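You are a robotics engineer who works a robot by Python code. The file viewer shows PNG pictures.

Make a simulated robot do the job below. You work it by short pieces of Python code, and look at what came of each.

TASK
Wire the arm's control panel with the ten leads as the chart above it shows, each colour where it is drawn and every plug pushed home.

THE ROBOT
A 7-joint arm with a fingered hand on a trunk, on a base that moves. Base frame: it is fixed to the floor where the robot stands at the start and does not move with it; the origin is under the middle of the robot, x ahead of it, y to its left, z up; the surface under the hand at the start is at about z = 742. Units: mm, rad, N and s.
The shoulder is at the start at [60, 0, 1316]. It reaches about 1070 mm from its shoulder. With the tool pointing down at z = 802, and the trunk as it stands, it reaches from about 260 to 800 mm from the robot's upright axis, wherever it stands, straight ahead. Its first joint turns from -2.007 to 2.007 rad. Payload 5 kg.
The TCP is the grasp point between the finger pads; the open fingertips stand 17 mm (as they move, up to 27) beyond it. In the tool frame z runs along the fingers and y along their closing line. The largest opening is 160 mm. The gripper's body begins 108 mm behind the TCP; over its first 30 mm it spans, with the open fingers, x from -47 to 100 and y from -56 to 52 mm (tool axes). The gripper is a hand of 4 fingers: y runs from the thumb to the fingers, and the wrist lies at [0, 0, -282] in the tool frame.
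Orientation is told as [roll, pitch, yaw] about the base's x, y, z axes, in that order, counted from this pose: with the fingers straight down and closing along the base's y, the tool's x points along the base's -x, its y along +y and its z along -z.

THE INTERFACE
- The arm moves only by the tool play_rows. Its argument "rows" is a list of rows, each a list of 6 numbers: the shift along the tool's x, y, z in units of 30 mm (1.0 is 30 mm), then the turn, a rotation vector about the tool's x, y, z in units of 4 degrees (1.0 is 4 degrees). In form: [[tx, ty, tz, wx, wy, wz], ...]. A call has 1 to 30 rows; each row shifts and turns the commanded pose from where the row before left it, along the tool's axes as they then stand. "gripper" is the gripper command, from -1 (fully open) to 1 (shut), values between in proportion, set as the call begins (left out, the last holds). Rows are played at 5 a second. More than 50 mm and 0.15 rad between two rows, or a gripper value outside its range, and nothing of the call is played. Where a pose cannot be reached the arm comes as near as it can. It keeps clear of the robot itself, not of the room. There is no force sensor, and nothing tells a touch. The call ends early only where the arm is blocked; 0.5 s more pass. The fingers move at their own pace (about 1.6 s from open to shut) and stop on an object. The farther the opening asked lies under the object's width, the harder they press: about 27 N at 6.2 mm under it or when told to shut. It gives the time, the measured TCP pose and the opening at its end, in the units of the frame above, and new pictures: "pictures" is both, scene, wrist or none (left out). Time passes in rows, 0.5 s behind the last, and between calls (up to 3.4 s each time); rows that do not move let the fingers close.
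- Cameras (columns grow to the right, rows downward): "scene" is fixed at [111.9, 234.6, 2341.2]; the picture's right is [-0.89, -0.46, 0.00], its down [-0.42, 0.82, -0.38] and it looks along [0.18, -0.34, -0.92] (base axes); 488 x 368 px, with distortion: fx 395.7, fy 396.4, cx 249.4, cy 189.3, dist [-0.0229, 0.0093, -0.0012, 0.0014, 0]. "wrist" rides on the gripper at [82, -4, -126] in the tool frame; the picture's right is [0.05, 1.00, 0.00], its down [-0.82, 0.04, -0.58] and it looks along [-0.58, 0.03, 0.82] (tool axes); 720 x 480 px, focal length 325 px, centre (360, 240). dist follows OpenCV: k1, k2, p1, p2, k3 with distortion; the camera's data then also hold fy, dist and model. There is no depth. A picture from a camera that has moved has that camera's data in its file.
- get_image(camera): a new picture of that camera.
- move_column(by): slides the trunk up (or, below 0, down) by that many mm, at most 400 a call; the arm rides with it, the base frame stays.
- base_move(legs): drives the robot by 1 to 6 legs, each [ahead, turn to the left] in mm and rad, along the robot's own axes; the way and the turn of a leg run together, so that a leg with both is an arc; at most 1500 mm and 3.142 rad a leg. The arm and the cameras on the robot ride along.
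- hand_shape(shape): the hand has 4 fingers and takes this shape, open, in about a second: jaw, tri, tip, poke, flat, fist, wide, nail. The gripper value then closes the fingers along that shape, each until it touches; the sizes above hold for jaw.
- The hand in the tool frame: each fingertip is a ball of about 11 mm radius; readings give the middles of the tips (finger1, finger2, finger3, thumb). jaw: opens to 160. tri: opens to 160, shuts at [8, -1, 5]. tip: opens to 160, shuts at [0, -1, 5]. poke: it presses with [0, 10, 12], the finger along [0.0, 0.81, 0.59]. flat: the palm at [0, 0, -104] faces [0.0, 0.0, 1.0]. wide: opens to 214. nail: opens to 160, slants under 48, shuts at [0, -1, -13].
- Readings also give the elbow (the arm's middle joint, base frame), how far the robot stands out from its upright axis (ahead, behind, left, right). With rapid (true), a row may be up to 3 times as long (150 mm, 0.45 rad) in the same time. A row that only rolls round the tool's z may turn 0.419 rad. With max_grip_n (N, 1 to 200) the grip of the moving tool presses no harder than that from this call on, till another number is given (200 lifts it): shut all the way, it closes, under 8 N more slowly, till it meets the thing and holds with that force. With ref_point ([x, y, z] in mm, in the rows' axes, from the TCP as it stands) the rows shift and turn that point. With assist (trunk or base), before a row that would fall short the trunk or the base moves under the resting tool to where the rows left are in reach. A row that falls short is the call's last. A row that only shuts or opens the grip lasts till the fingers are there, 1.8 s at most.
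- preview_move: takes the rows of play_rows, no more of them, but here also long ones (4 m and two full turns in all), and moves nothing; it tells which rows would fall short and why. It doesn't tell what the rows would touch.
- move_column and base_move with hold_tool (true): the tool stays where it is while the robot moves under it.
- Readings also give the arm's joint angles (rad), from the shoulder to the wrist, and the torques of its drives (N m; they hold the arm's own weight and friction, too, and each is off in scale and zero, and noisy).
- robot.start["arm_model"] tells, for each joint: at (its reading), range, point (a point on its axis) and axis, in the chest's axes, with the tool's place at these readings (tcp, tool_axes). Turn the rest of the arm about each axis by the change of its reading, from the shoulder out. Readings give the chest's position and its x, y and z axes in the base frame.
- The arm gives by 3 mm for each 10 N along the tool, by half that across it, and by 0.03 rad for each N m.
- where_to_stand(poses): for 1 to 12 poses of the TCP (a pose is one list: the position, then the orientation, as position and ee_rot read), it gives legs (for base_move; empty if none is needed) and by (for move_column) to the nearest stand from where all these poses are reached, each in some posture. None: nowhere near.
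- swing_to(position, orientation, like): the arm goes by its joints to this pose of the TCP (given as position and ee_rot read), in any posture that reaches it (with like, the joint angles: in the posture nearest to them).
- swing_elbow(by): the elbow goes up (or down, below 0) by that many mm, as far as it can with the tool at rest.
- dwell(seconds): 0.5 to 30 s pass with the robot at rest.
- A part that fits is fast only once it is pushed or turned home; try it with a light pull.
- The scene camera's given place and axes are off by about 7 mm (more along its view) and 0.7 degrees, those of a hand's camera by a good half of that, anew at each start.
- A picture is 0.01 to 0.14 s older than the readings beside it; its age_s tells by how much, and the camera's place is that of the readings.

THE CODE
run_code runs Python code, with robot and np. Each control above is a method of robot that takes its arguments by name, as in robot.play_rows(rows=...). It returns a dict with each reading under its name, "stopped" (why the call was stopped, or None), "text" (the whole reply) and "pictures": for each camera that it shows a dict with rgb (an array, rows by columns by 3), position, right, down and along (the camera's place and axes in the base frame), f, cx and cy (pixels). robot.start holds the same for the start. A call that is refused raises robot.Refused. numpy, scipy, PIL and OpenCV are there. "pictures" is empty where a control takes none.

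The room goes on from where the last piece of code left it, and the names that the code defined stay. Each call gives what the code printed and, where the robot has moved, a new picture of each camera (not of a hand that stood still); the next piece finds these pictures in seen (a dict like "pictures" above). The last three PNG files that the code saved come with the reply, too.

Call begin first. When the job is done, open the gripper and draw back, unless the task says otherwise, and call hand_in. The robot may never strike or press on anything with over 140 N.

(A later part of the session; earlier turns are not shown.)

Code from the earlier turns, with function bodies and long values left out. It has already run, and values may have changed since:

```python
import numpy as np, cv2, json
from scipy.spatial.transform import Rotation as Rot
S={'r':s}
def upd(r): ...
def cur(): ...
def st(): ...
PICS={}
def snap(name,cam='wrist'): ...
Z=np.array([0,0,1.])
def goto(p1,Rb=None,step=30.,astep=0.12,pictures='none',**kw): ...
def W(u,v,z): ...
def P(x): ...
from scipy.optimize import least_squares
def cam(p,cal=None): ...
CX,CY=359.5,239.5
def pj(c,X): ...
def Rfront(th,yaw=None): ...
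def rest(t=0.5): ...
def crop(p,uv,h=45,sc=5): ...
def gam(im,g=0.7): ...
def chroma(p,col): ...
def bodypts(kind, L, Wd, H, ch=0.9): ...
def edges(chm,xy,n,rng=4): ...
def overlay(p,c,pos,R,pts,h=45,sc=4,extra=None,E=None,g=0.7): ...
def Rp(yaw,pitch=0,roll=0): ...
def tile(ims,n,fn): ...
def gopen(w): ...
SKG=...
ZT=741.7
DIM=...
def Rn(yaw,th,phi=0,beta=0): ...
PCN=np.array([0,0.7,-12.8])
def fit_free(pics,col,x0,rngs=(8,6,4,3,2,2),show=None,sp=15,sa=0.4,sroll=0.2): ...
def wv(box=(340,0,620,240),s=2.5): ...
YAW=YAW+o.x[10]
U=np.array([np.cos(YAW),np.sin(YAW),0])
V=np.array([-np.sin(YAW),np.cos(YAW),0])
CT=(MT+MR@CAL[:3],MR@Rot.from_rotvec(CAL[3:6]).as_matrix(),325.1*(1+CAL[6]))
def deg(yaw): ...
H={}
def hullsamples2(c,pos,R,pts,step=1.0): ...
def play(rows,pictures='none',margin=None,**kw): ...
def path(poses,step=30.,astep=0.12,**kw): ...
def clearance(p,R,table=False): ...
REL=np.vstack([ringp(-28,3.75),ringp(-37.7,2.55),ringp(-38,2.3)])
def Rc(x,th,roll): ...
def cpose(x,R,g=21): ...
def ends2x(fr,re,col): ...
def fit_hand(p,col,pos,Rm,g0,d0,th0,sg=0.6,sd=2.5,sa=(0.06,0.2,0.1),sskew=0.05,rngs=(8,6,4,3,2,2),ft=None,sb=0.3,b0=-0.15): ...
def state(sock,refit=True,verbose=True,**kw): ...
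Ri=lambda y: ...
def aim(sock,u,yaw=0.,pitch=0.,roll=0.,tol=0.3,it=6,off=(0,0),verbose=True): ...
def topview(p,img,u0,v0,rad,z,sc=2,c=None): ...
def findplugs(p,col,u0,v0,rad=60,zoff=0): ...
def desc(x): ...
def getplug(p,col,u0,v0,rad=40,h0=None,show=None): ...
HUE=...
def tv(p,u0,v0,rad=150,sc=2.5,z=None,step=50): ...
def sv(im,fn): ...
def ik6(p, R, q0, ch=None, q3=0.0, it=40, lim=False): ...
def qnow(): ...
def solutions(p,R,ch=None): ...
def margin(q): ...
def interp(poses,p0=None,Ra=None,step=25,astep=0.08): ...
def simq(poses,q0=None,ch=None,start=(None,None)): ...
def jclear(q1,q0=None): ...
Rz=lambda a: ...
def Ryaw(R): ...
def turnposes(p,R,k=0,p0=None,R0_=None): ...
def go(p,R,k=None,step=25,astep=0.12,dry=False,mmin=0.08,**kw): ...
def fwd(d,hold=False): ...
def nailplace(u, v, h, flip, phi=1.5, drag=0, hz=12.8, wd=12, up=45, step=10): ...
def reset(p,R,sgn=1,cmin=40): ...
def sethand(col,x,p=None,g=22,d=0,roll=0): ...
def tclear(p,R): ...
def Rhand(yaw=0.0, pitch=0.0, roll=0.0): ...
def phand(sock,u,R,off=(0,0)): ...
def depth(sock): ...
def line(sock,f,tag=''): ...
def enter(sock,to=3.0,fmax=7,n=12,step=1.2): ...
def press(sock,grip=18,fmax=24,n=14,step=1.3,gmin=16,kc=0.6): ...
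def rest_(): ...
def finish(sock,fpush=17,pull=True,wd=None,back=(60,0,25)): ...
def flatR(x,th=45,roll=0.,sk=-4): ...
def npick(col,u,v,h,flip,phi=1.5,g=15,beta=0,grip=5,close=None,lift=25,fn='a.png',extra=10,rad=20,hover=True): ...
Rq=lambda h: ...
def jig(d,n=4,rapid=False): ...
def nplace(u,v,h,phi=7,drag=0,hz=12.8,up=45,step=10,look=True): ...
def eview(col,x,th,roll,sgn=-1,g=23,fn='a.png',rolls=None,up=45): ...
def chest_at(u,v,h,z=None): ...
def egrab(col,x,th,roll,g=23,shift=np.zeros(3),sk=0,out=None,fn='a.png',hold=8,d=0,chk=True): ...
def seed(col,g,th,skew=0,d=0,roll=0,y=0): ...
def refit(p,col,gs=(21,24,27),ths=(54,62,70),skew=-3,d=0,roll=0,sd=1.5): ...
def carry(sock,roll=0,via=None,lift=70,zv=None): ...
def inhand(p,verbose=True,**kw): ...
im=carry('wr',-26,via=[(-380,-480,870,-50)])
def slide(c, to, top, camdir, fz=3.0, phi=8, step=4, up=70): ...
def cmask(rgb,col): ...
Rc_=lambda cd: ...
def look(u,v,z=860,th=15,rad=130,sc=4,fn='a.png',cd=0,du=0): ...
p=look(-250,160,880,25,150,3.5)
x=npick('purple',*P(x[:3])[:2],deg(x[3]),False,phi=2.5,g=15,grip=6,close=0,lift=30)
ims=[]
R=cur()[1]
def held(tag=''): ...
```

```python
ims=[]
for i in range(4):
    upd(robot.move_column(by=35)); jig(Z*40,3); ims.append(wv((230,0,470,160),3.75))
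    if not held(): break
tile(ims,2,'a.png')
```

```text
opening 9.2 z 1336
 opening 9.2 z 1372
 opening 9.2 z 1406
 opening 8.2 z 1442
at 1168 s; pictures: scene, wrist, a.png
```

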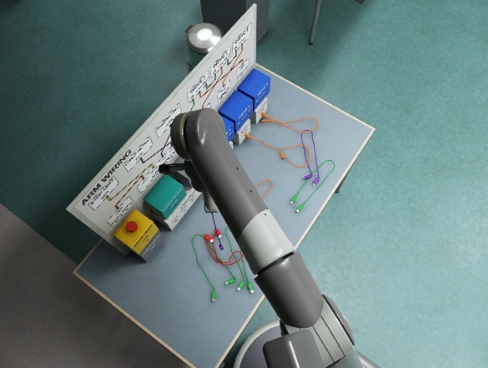

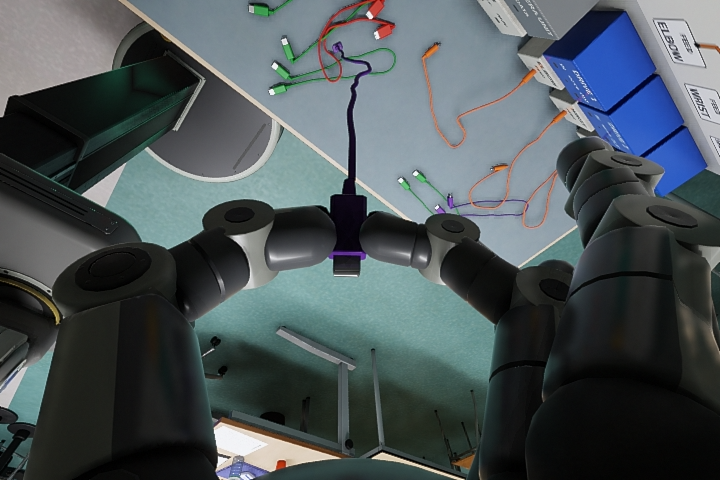

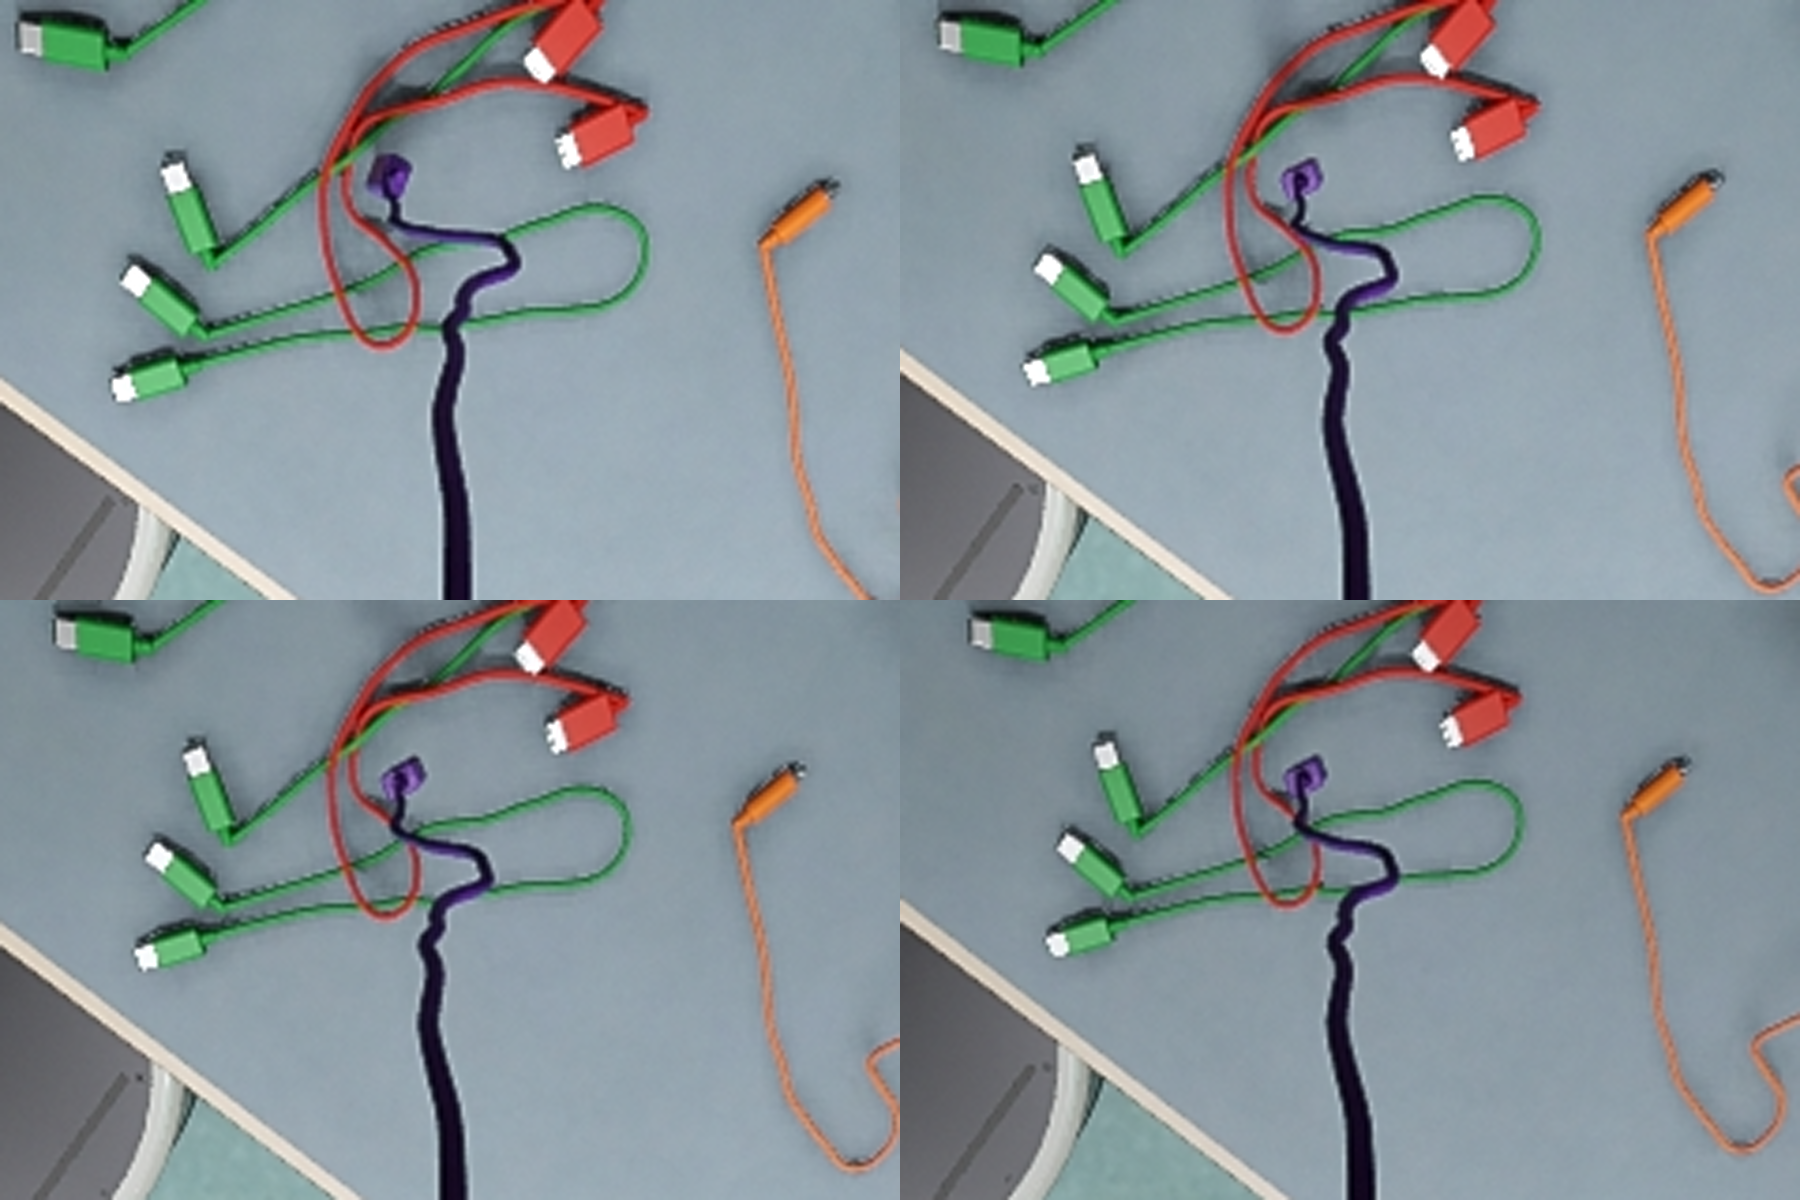

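```python
upd(robot.move_column(by=-80)); fwd(200); held()
R=cur()[1]; goto(W(-285,-170,1350),R,12); rest(1.0); held()
upd(robot.move_column(by=-60)); ims=[wv((150,0,570,300),1.5)]
for pt,cd in [((-320,-140,1180),10),((-380,-80,1020),-30),((-415,-10,890),-70),((-425,70,810),-88),((-428,130,785),-90)]:
    path(turnposes(W(*pt),Rc_(cd))[0],step=14); ims.append(wv((150,0,570,300),1.5))
    if not held(): break
tile(ims,3,'a.png')
```

```text
base [-791.73  253.03] -90.9 None []
 opening 8.2 z 1360
 opening 8.2 z 1352
 opening 8.2 z 1180
 opening 8.2 z 1019
 opening 8.2 z 891
 opening 8.2 z 810
 opening 8.2 z 784
at 1191 s; pictures: scene, wrist, a.png
```

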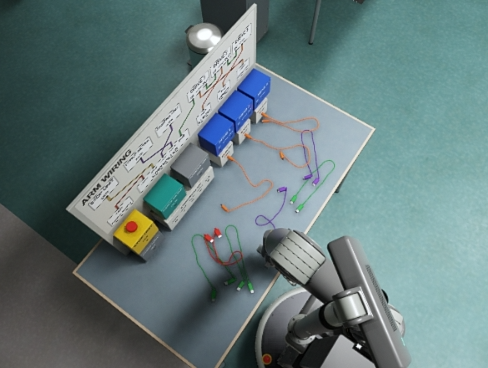

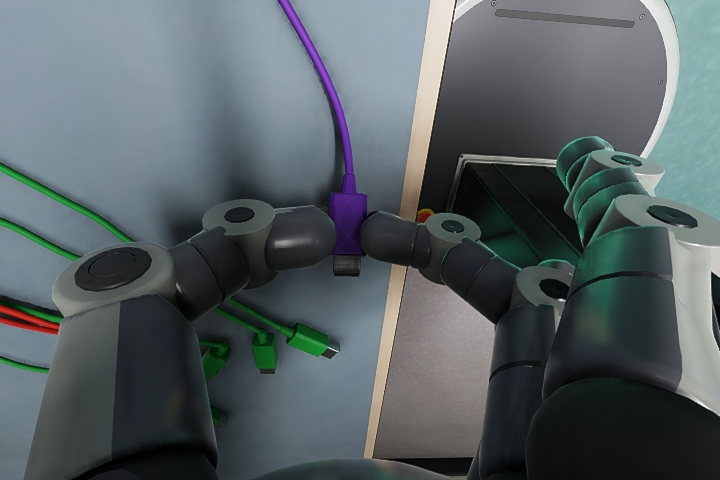

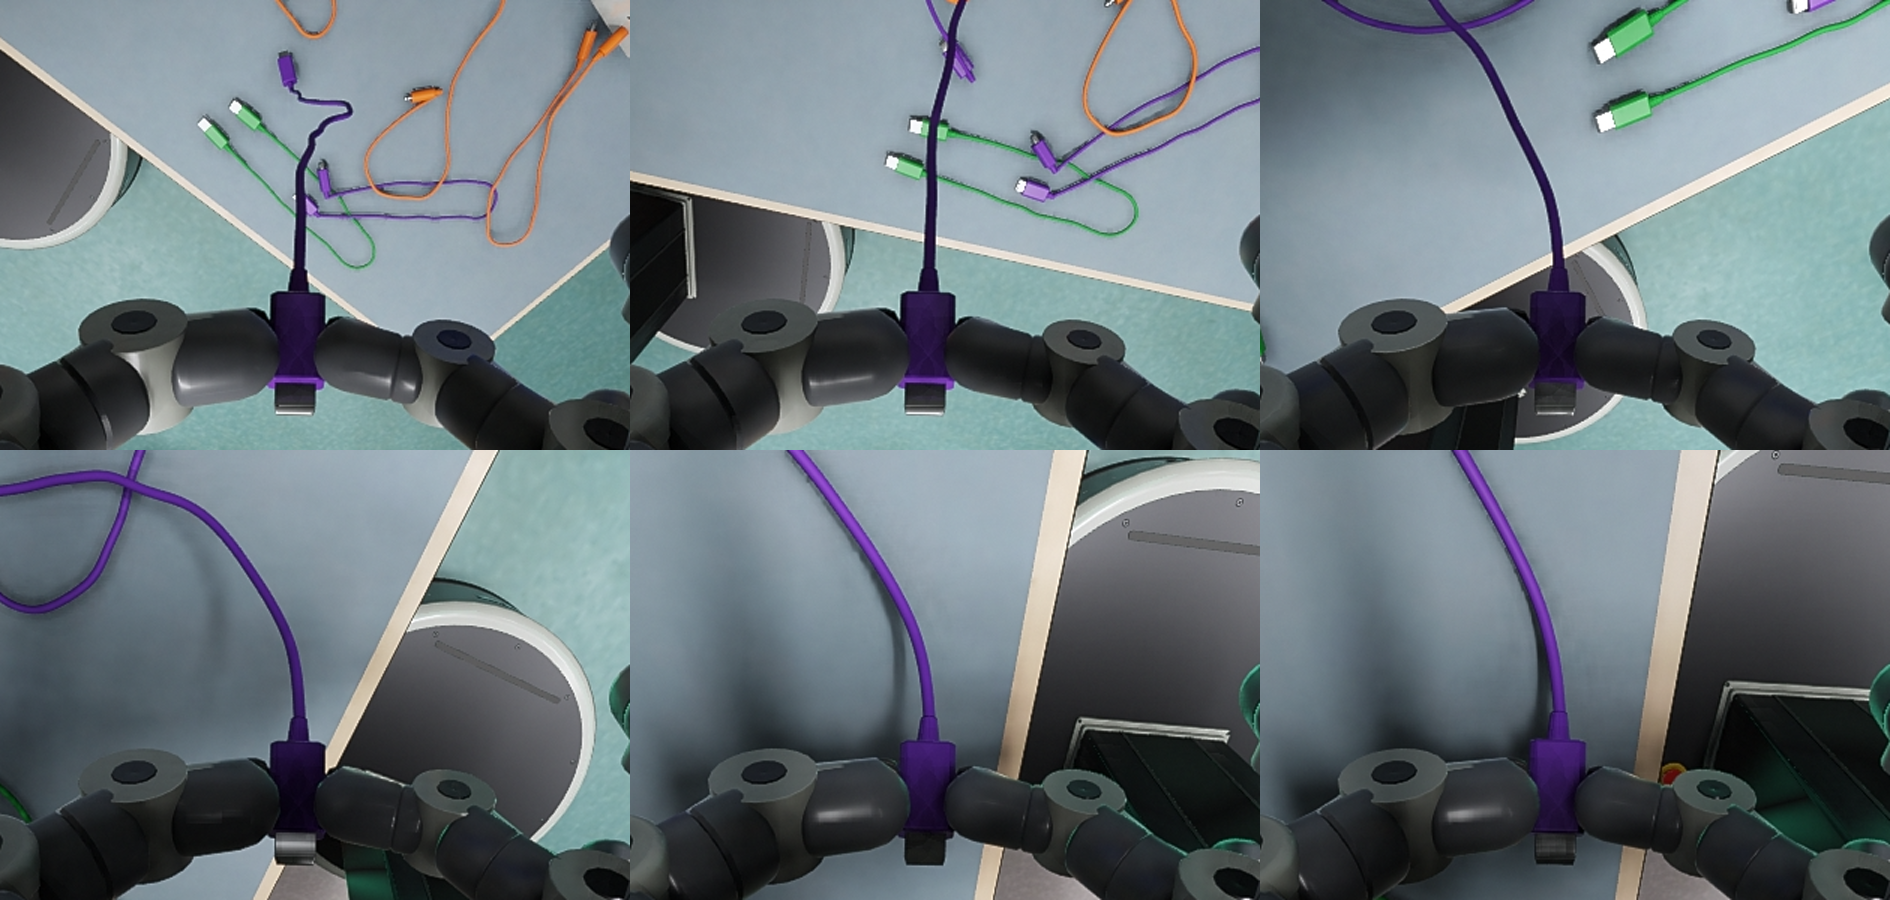

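```python
R=Rn(YAW+np.radians(92),0,np.radians(1)); ims=[]
for u,v,h in [(-438,138,32),(-440,142,22),(-442,146,14.5)]:
    goto(W(u,v,ZT+h)-R@PCN,R,4); ims.append(wv((240,120,480,300),2.5)); held()
sv(np.hstack(ims),'a.png')
if held(): x=nplace(-461,165,90,phi=1,hz=13.2)
```

```text
opening 8.2 z 762
 opening 8.2 z 752
 opening 10.1 z 746
 opening 10.1 z 746
tips [ 1.6 16.6  5.8 18.7] [-2.3  1.7  6. ]
plug purple P [-463.67  181.59  746.7 ] yaw 110.1 pitch,roll [ 0.   -6.06] bias 0.35 n 96 med 0.11
at 1200 s; pictures: scene, wrist, a.png, b.png
```

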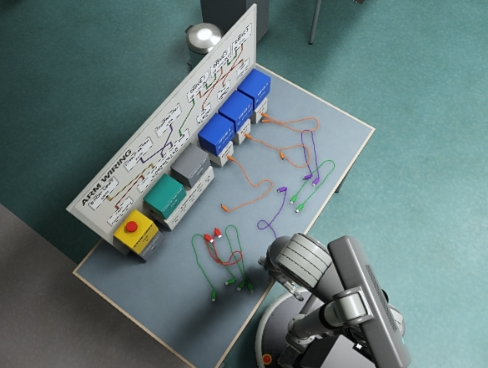

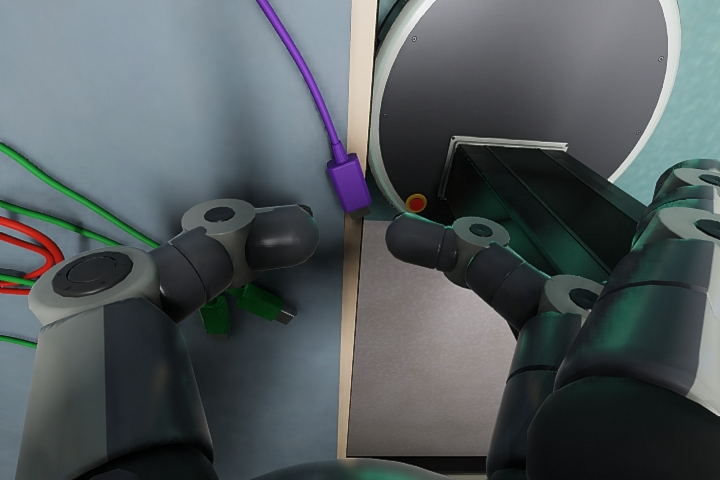

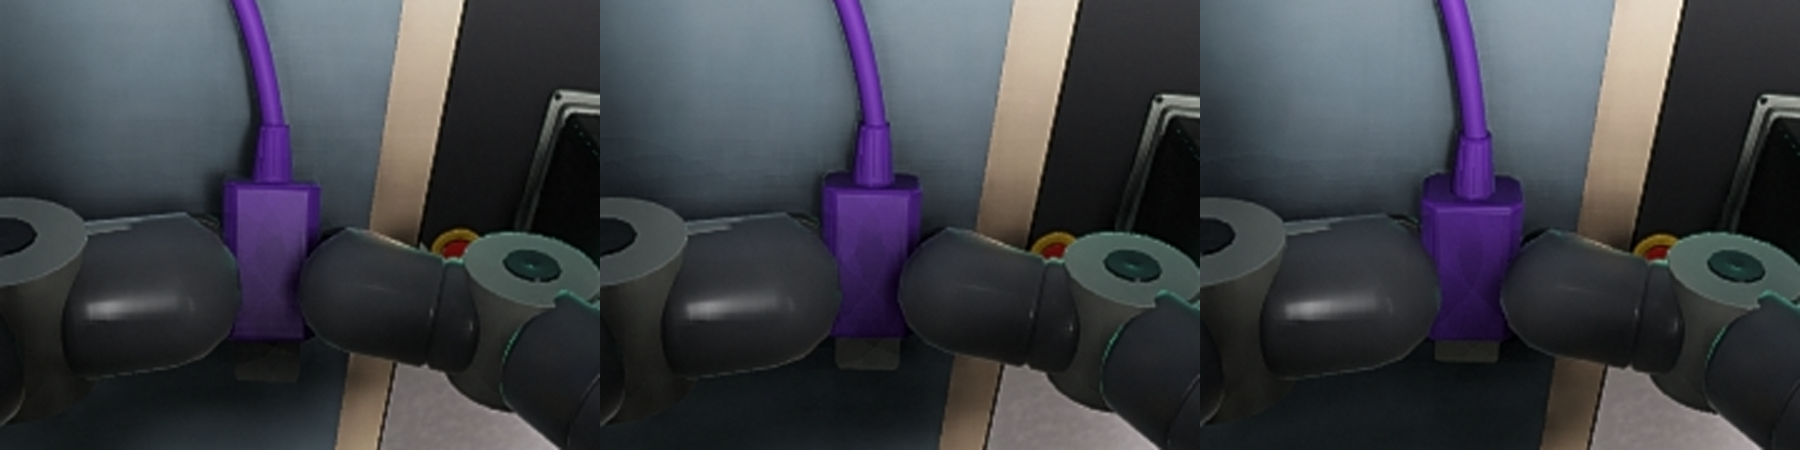

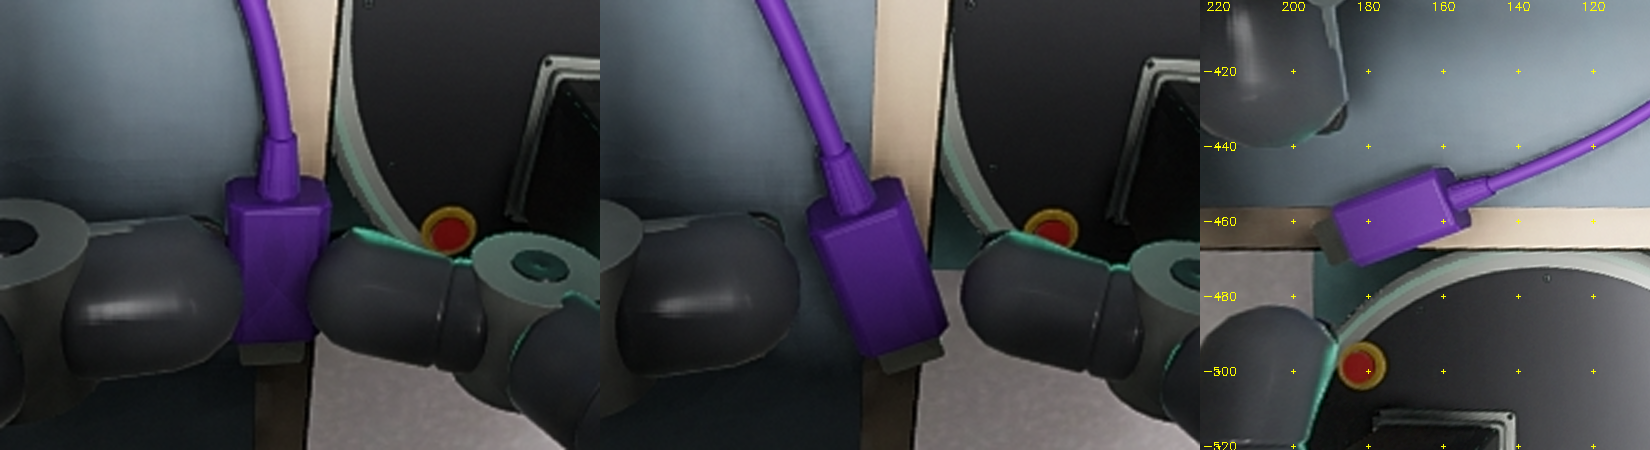

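```python
xp=x.copy(); xp[4:]=0
goto(W(-440,150,950),Rc_(-90)); upd(robot.hand_shape(shape='tip')); play([[0]*6],gripper=gopen(30))
go(W(-400,200,980),Rc_(0))
xh=xp.copy(); xh[3]=YAW+np.radians(102)
for vb in (0,-60,-130):
    ch=chest_at(-795,vb,-90); print(vb)
    for p_,R_ in [(W(-460,160,750),Rc(xh,58,-9)),(W(-460,160,960),Rc(xh,58,-9)),(W(-25,55,790),Rc(np.array([0,0,0,YAW,0,0]),58,-9))]:
        print('   ',[(s.round(2)) for s in solutions(p_,R_,ch) if s[5]<0])
```

```text
0
    [array([-1.5 ,  1.15,  0.  ,  2.16, -1.25, -1.2 ,  1.48])]
    [array([-1.5 ,  0.52,  0.  ,  2.43, -1.45, -1.25,  1.92])]
    [array([-1.85,  1.15,  0.  ,  1.62,  0.82, -0.83,  1.32])]
-60
    [array([-1.67,  1.15,  0.  ,  2.16, -1.07, -1.24,  1.5 ])]
    [array([-1.67,  0.52,  0.  ,  2.42, -1.29, -1.21,  1.91])]
    [array([-1.95,  1.18,  0.  ,  1.55,  0.98, -0.81,  1.23])]
-130
    [array([-1.87,  1.15,  0.  ,  2.13, -0.89, -1.26,  1.55])]
    [array([-1.87,  0.54,  0.  ,  2.38, -1.13, -1.16,  1.92])]
    [array([-2.06,  1.22,  0.  ,  1.43,  1.18, -0.8 ,  1.09])]
at 1210 s; pictures: scene, wrist
```

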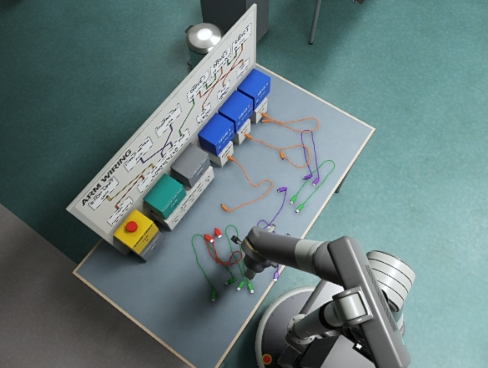

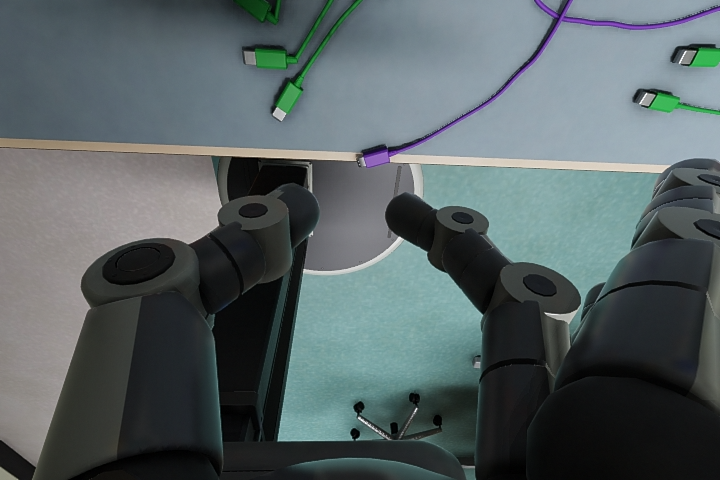

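```python
fwd(213)
reset(W(-440,150,960),Rc(xh,58,-9),-1)
x,pics=eview('purple',xp,58,-9,rolls=(-35,5),up=50)
sv(tv(pics[1],-455,165,50,6,z=ZT,step=10),'b.png')
```

```text
base [-790.8    43.65] -90.9 None []
to [-1.39  0.55  0.    2.35 -1.58 -1.3   1.98] clear (np.float64(148.0), array([-440.,  -60.,  943.]), array([-247.,  150.,  982.]))
pos [171.4, -72.5, 960.2] rot [0.356, 0.995, -1.242] open 28.3 q [-1.354, 0.548, 0.035, 2.347, -1.592, -1.29, 1.983] t 1216.7
plug purple P [-465.18  180.92  745.95] yaw 109.3 pitch,roll [-2.97 -2.55] n 135 med 0.17 sd [0.14 0.18 0.32] [0.33 0.84 1.53]
at 1222 s; pictures: scene, wrist, a.png, b.png
```

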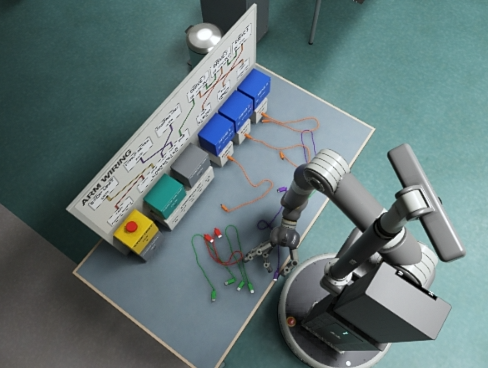

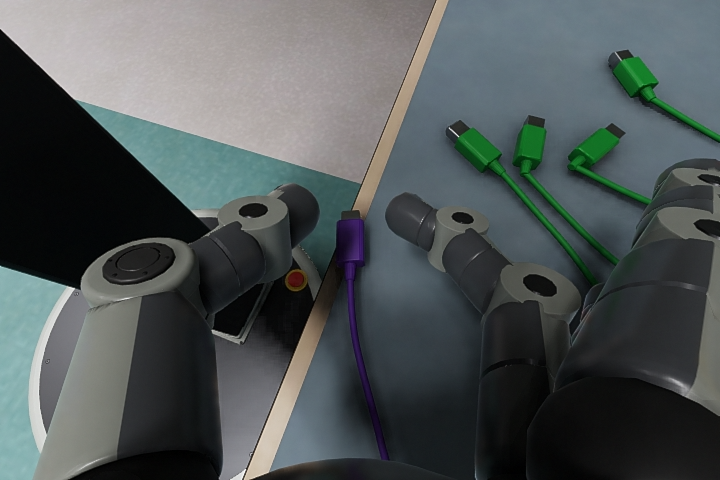

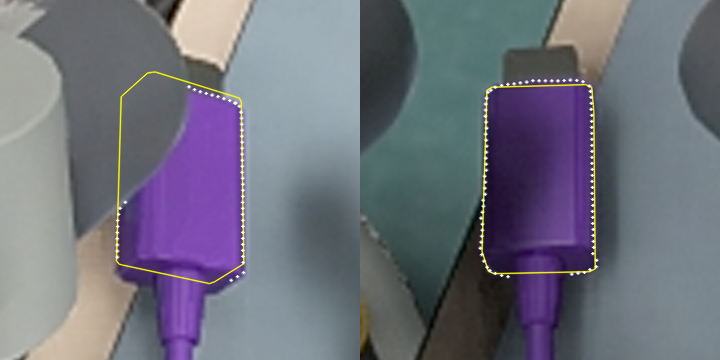

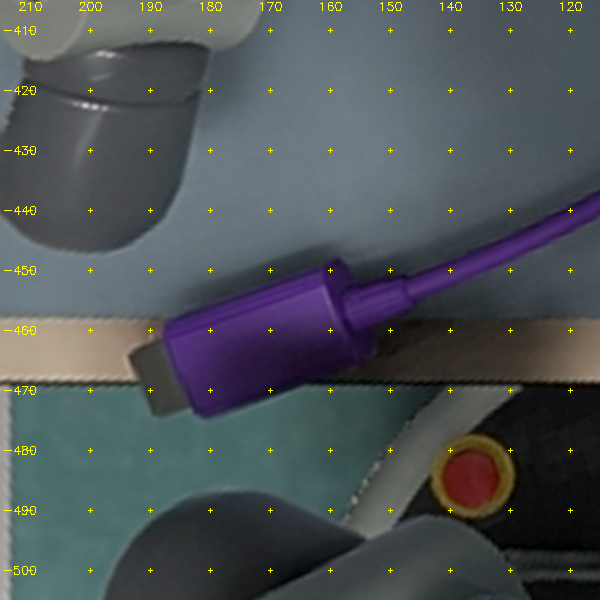

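```python
xf=x.copy(); xf[2]=ZT+5; xf[4:]=0
egrab('purple',xf,58,-9,g=23,shift=Z*3.4-U*3,sk=-8,d=3.4)
```

```text
table clearance [ 34.  70.  21.  42.   6. -10.  15.  43.  22.  27.]
tips [67.2 12.3 17.4  2.7] [ 0.1  0.3 -0.5]
14.0 [[30.3, 112.3, -5.0], [0.2, 18.9, 6.1], [-30.2, 115.2, -6.7], [0.0, -18.8, 4.1]] [ 1.1 -0.8  3.5]
13.5 [[29.7, 108.0, -2.0], [-0.2, 17.6, 6.0], [-29.9, 107.8, -3.2], [0.0, -18.8, 4.1]]
   in hand: g 17.3 d 3.0 th 48.7 skew -11.9 y 0.3 [114, 43, -0.2, 0.28]
at 1233 s; pictures: scene, wrist, a.png
```

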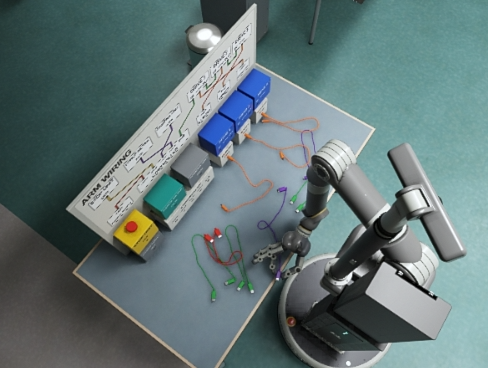

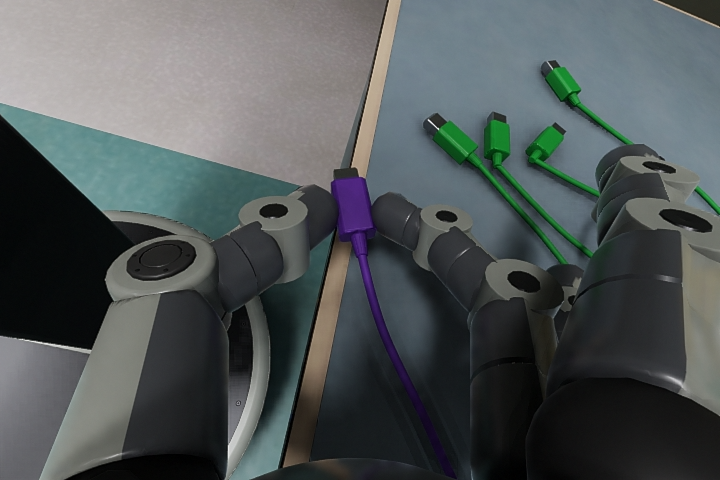

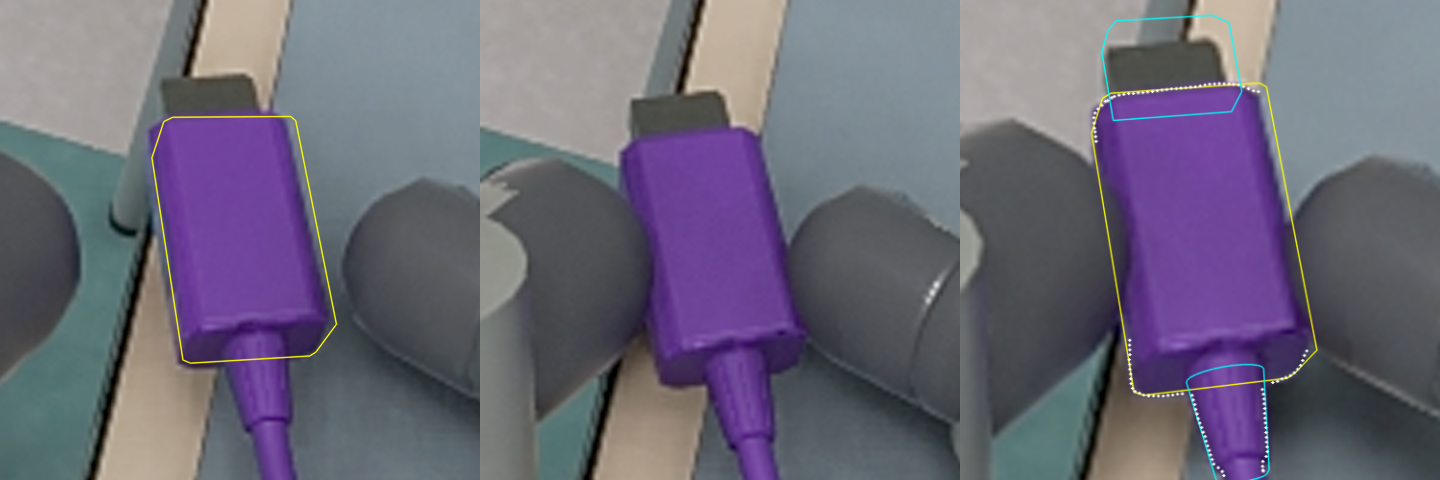

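```python
print(np.unique(REL[:,0]),np.abs(REL[:,1]).max())
print(SKG if 'SKG' in globals() else '')
ims=[gam(crop(PICS['h0'],(353,208),48,9),0.55),gam(crop(PICS['e2'],(353,208),48,9),0.55)]
tile(ims,2,'a.png')
```

```text
[-38.  -37.7 -28. ] 3.75
{'stop': (360, 911), 'force': (190, 911), 'camd': (30, 911), 'psu': (360, 788), 'pw': (220, 788), 'cs': (165, 788), 'cc': (110, 788), 'cf': (55, 788), 'bus': (0, 788), 'd1i': (-100, 911), 'd1m': (-140, 911), 'd1o': (-180, 911), 'd2i': (-235, 911), 'd2m': (-275, 911), 'd2o': (-315, 911), 'd3i': (-370, 911), 'd3m': (-410, 911), 'elb': (-140, 788), 'wr': (-275, 788), 'sh': (-410, 788)}
at 1233 s; pictures: a.png
```

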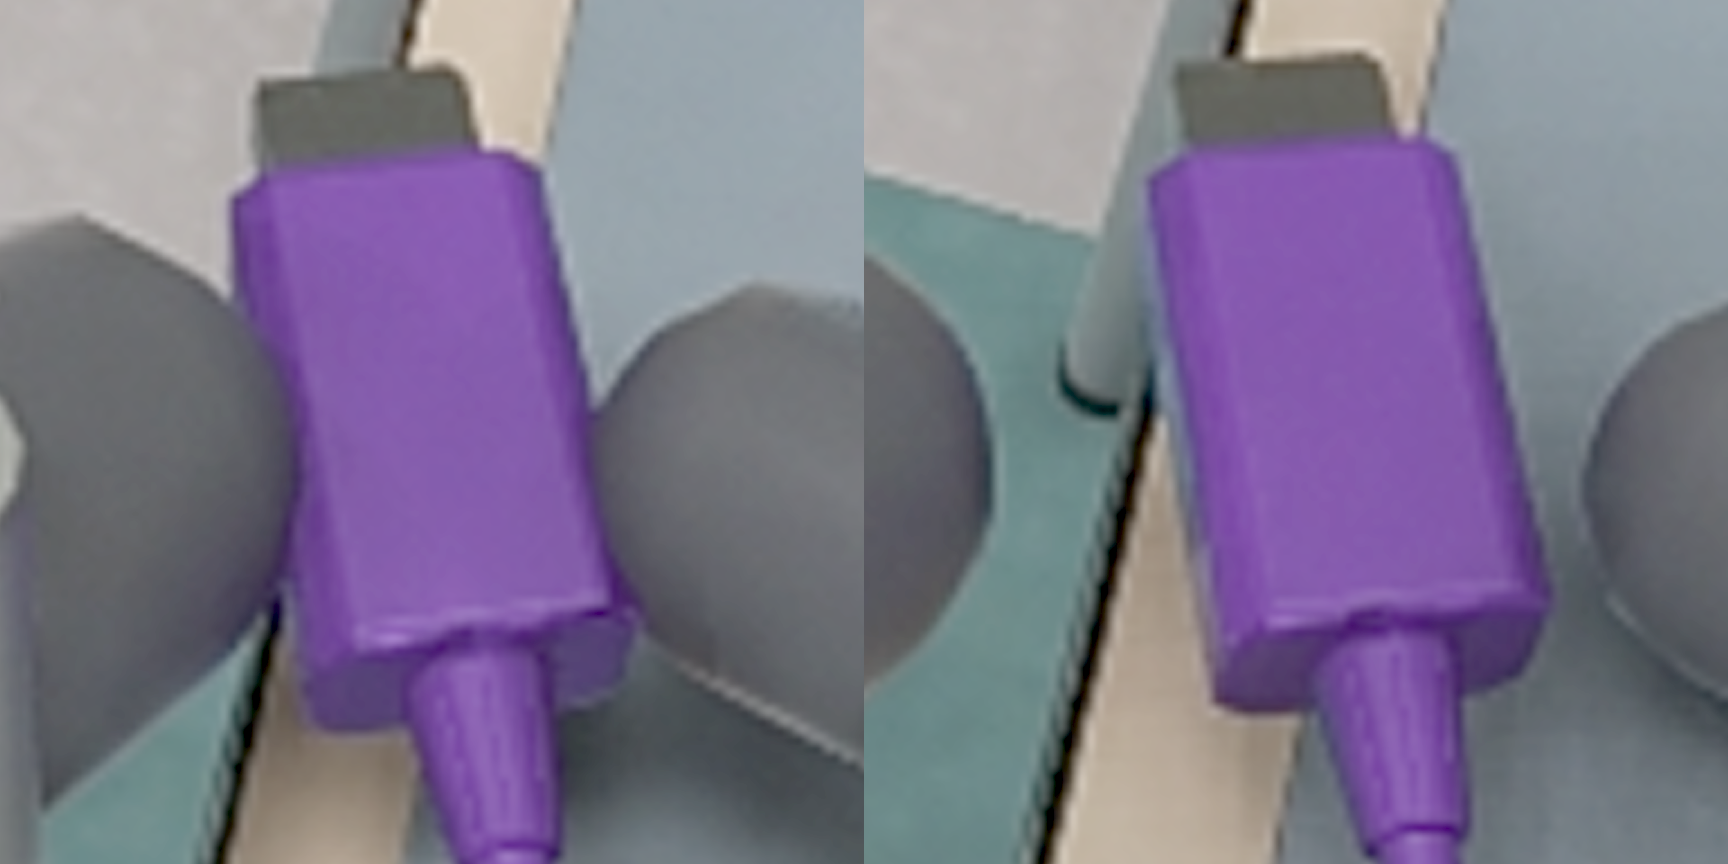

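```python
CHAM={16.4:2.2,20:2.2,15:2.2}
_bodypts=bodypts
def octa(L,Wd,Hh,c,b=0.45):
    o=[]
    for x,k in ((0,b),(-b,0),(-L+b,0),(-L,b)):
        w,h=Wd/2-k,Hh/2-k; cc=c-k*0.59
        for sy in(1,-1):
            for sz in(1,-1): o+=[(x,sy*w,sz*(h-cc)),(x,sy*(w-cc),sz*h)]
    return np.array(o)
def calib(col,pics,xs,c0=2.2):
    d=DIM[col]; n=len(pics); par=np.r_[d[1],d[2],d[3],c0,0,0,np.concatenate([[x[0],x[1],x[3]] for x in xs])]
    def mod(par,i): return np.array([par[6+3*i],par[7+3*i],ZT+par[2]/2+par[4]]),Rp(par[8+3*i]),octa(*par[:4])
    for rng in (4,3,2,2):
        D=[]
        for i,p in enumerate(pics):
            pos,R,pts=mod(par,i); c=cam(p); a,b,t,nn,xy=hullsamples2(c,pos,R,pts); e,ok=edges(chroma(p,col),xy,nn,rng); X=pts[a]*(1-t)+pts[b]*t
            ok&=~((X[:,0]<-27)&(np.abs(X[:,1])<4.5)); D.append((c,a[ok],b[ok],t[ok],nn[ok],e[ok]))
        def res(par):
            r=[]
            for i,(c,a,b,t,nn,e) in enumerate(D):
                pos,R,pts=mod(par,i); q=pj(c,pos+pts@R.T); r.append((((q[a]*(1-t)+q[b]*t-e)*nn).sum(1)+par[5])/0.4)
            return np.r_[np.concatenate(r),(par[0]-28)/.1,par[4]/.3,(par[5]+.15)/.05]
        o=least_squares(res,par,loss='cauchy',x_scale='jac'); par=o.x
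    print(col,'L,W,H,c,dz,bias',par[:6].round(2),'med',np.median(np.abs(o.fun))*.4)
    tile([overlay(p,cam(p),*mod(par,i),E=D[i][5]) for i,p in enumerate(pics)],len(pics),'a.png'); return par
xq=np.array([*W(-295,54.1,746.7),YAW+np.radians(-142.8),0,0])
par=calib('purple',[PICS[k] for k in ('np','np1','pl','v1','e2')],[xq,xq,xp,xf,xf])
```

```text
purple L,W,H,c,dz,bias [29.64 18.02 11.08  2.51 -0.   -1.4 ] med 0.10246050959140585
at 1233 s; pictures: a.png
```

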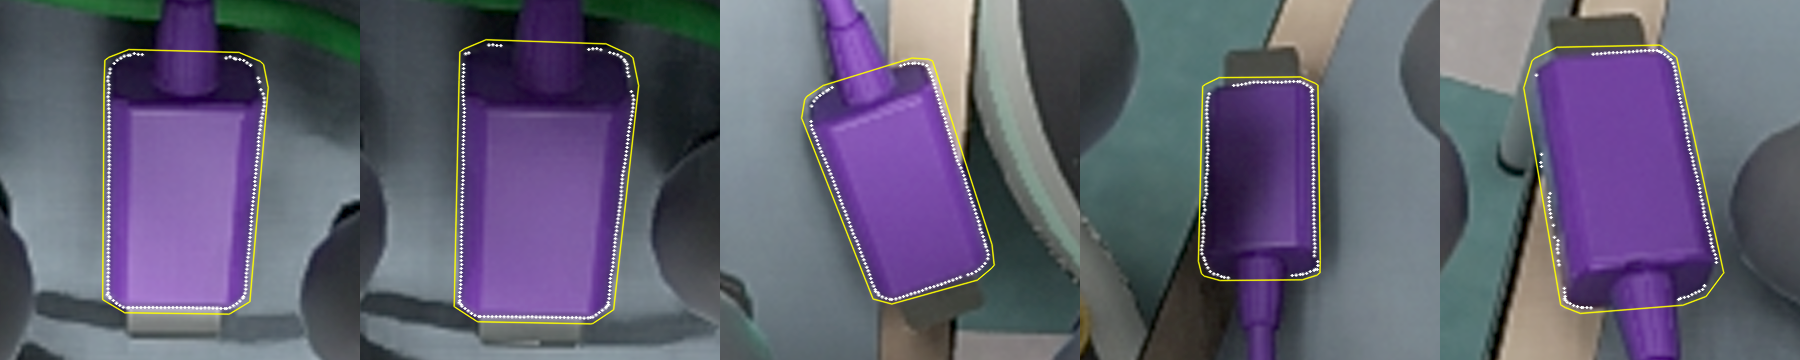

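```python
HUE['purple']=(1,0,1); HUE['green']=(-0.3,1,-0.7)
for p in PICS.values():
    for k in [k for k in p if k.startswith('ch_')]: del p[k]
def calib(col,pics,xs,c0=2.2,fn='a.png'):
    d=DIM[col]; n=len(pics); par=np.r_[d[1],d[2],d[3],c0,np.concatenate([[x[0],x[1],x[3]] for x in xs])]
    def mod(par,i): return np.array([par[4+3*i],par[5+3*i],ZT+par[2]/2]),Rp(par[6+3*i]),octa(*par[:4])
    for rng in (4,3,2,2):
        D=[]
        for i,p in enumerate(pics):
            pos,R,pts=mod(par,i); c=cam(p); a,b,t,nn,xy=hullsamples2(c,pos,R,pts); e,ok=edges(chroma(p,col),xy,nn,rng); X=pts[a]*(1-t)+pts[b]*t
            ok&=~((X[:,0]<-26)&(np.abs(X[:,1])<4.5)); D.append((c,a[ok],b[ok],t[ok],nn[ok],e[ok]))
        def res(par):
            r=[]
            for i,(c,a,b,t,nn,e) in enumerate(D):
                pos,R,pts=mod(par,i); q=pj(c,pos+pts@R.T); r.append((((q[a]*(1-t)+q[b]*t-e)*nn).sum(1)-.15)/0.4)
            return np.concatenate(r)
        o=least_squares(res,par,loss='cauchy',x_scale='jac'); par=o.x
    print(col,'L,W,H,c',par[:4].round(2),'med',np.median(np.abs(o.fun))*.4)
    tile([overlay(p,cam(p),*mod(par,i),E=D[i][5]) for i,p in enumerate(pics)],len(pics),fn); return par
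par=calib('purple',[PICS[k] for k in ('np','np1','pl','v1','e2')],[xq,xq,xp,xf,xf])
for k,x_ in (('np',xq),('pl',xp),('e2',xf)): calib('purple',[PICS[k]],[x_],fn='b.png')
calib('red',[PICS['r0'],PICS['r1']],[np.array([*W(-200.1,414.6,747),YAW+np.radians(45.5),0,0])]*2,fn='b.png')
```

```text
purple L,W,H,c [30.5  17.41  6.58  2.3 ] med 0.14566339624789443
purple L,W,H,c [27.81 16.78 11.63  1.95] med 0.07933257561224097
purple L,W,H,c [27.84 16.19 11.74  2.01] med 0.11742040474116003
purple L,W,H,c [28.74 15.66  9.93  1.78] med 0.1571636538578377
red L,W,H,c [27.6  19.72 12.74  2.19] med 0.08546254065259891
at 1233 s; pictures: a.png, b.png
```

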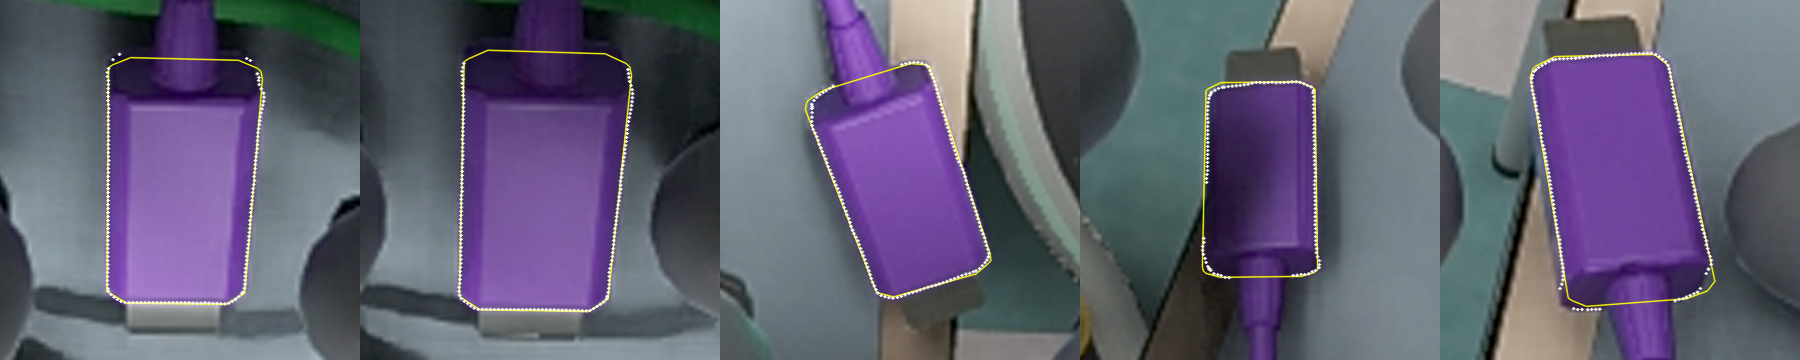

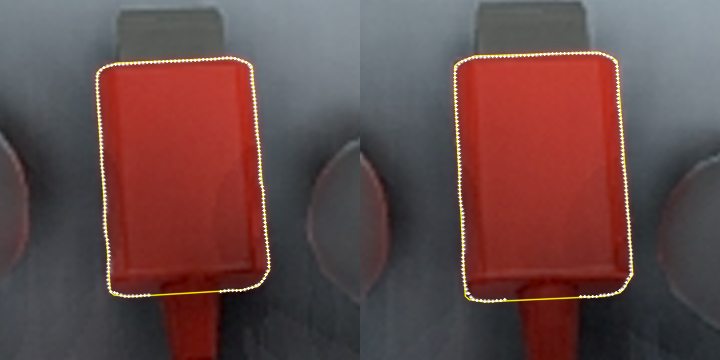

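```python
DIM['purple']=('box',28,16,12,9); DIM['red']=('box',28,20,12,9)
def bodypts(kind,L,Wd,Hh,ch=None): return _bodypts(kind,L,Wd,Hh) if kind=='cyl' else octa(L,Wd,Hh,2.0)
xe=fit_free([PICS['v0'],PICS['v1'],PICS['e2']],'purple',xf,rngs=(4,3,2,2),show='b.png')
xe=fit_free([PICS['e2']],'purple',xe,rngs=(4,3,2,2),sp=1)
ims=[]
for dth in (0,5,10):
    sethand('purple',xe,PICS['e2'],21.5,2.4,xe[5]); H['hR']=H['hR']@Rot.from_euler('y',np.radians(dth)).as_matrix(); H['hp']=H['hp']-H['hR'][:,2]*dth*0.35
    ims.append(inhand(PICS['h0'],sg=3,sd=1.5)); print(np.degrees(Rot.from_matrix(H['hR']).as_euler('xyz')).round(1),H['hp'])
tile(ims,3,'a.png')
```

```text
plug purple P [-465.51  180.93  745.24] yaw 108.7 pitch,roll [ -5.19 -10.74] n 212 med 0.33 sd [0.1  0.13 0.29] [0.37 1.05 0.88]
plug purple P [-465.65  181.43  745.11] yaw 109.8 pitch,roll [ -0.76 -10.56] n 105 med 0.17 sd [0.14 0.42 0.47] [1.08 3.16 1.24]
   in hand: g 18.2 d 2.8 th 61.6 skew -11.8 y -0.0 [142, 67, -0.07, 0.08]
[-158.2  -59.4  -23.7] [ 6.03 -4.15 22.12]
   in hand: g 18.2 d 2.8 th 61.7 skew -11.8 y -0.1 [142, 67, -0.07, 0.09]
[-158.2  -59.5  -23.8] [ 6.03 -4.15 22.1 ]
   in hand: g 18.2 d 2.6 th 62.1 skew -11.8 y -0.1 [141, 67, -0.07, 0.09]
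[-158.2  -59.9  -24. ] [ 6.03 -4.14 22.02]
at 1233 s; pictures: b.png, a.png
```

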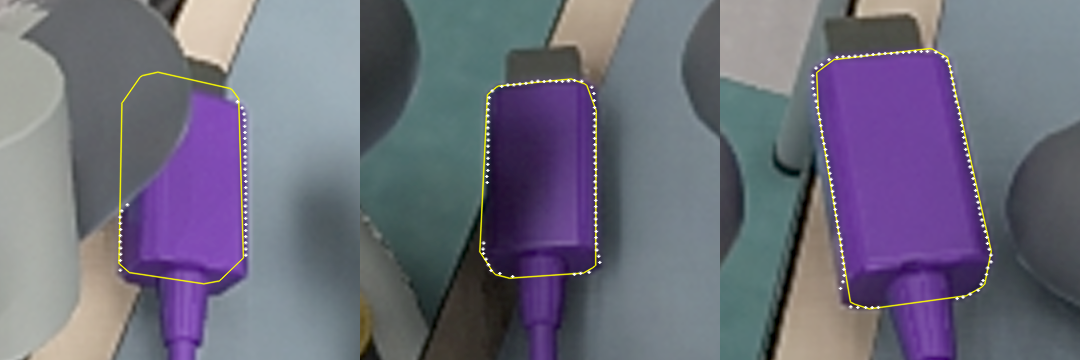

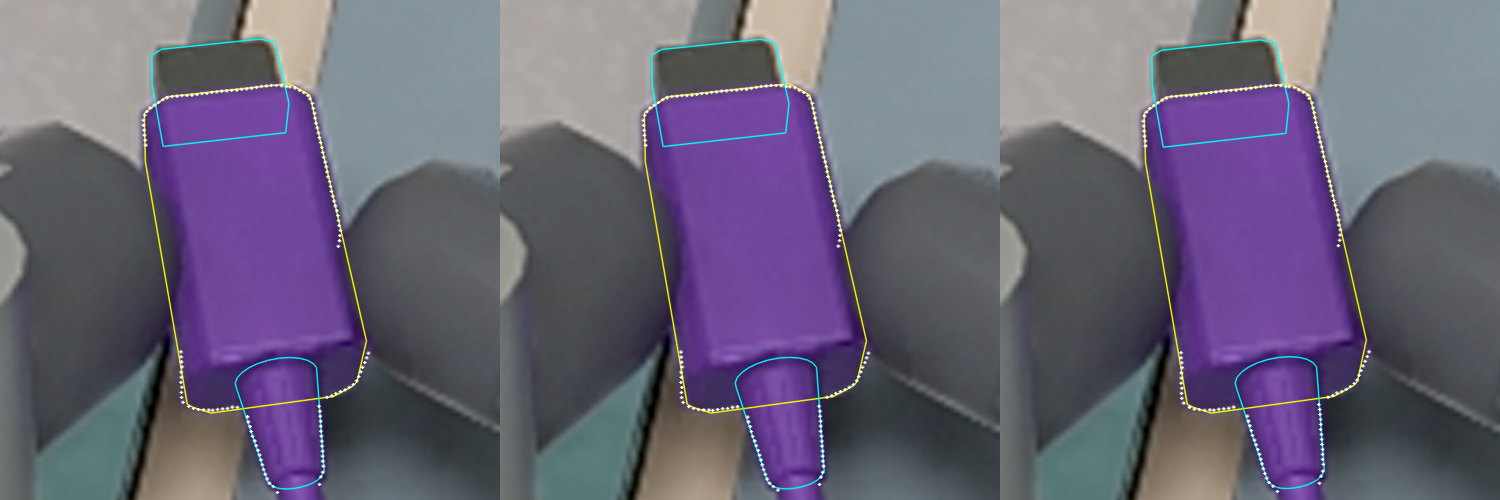

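```python
H.update(g=18.2,d=2.6,sg=1.5,sd=1.5)
R=Rhand(); pe=phand('cf',9.,R); print(clearance(pe,R,True),P(pe+R@[30,95,4]),P(pe+R@[-30,95,4]),P(pe+R@[0,-18.8,4.1]),P(pe+R@[0,17.6,6]))
im=carry('cf',0,via=[(-380,120,870,55)]); sv(im,'c.png')
```

```text
(np.float64(10.974750100629798), np.int64(18), np.int64(1)) [-24.84 -40.7  818.58] [-52.35 -35.65 765.5 ] [-15.26  73.2  790.56] [-21.06  37.21 790.14]
[(-55, {'q': array([-1.45,  0.87,  0.  ,  2.6 , -0.33, -1.56,  1.75]), 'margin': np.float64(-0.04), 'q6min': np.float64(1.2), 'err': np.float64(0.0)}), (305, {'q': array([-1.45,  0.87,  0.  ,  2.6 , -6.61, -1.56,  1.75]), 'margin': np.float64(-3.75), 'q6min': np.float64(1.22), 'err': np.float64(0.0)})]
Traceback (most recent call last):
  File "code162", line 3, in <module>
    im=carry('cf',0,via=[(-380,120,870,55)]); sv(im,'c.png')
  File "code142", line 3, in carry
    for v_ in (via or []): go(W(*v_[:3]),Rhand(yaw=v_[3],roll=roll),step=15,astep=0.08)
                           ~~^^^^^^^^^^^^^^^^^^^^^^^^^^^^^^^^^^^^^^^^^^^^^^^^^^^^^^^^^^
  File "code105", line 18, in go
    if not ok: print([(round(np.degrees(t[1])),t[2]) for t in c]); raise RuntimeError('no way')
                                                                   ^^^^^^^^^^^^^^^^^^^^^^^^^^^^
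RuntimeError: no way
at 1234 s; pictures: scene, wrist
```

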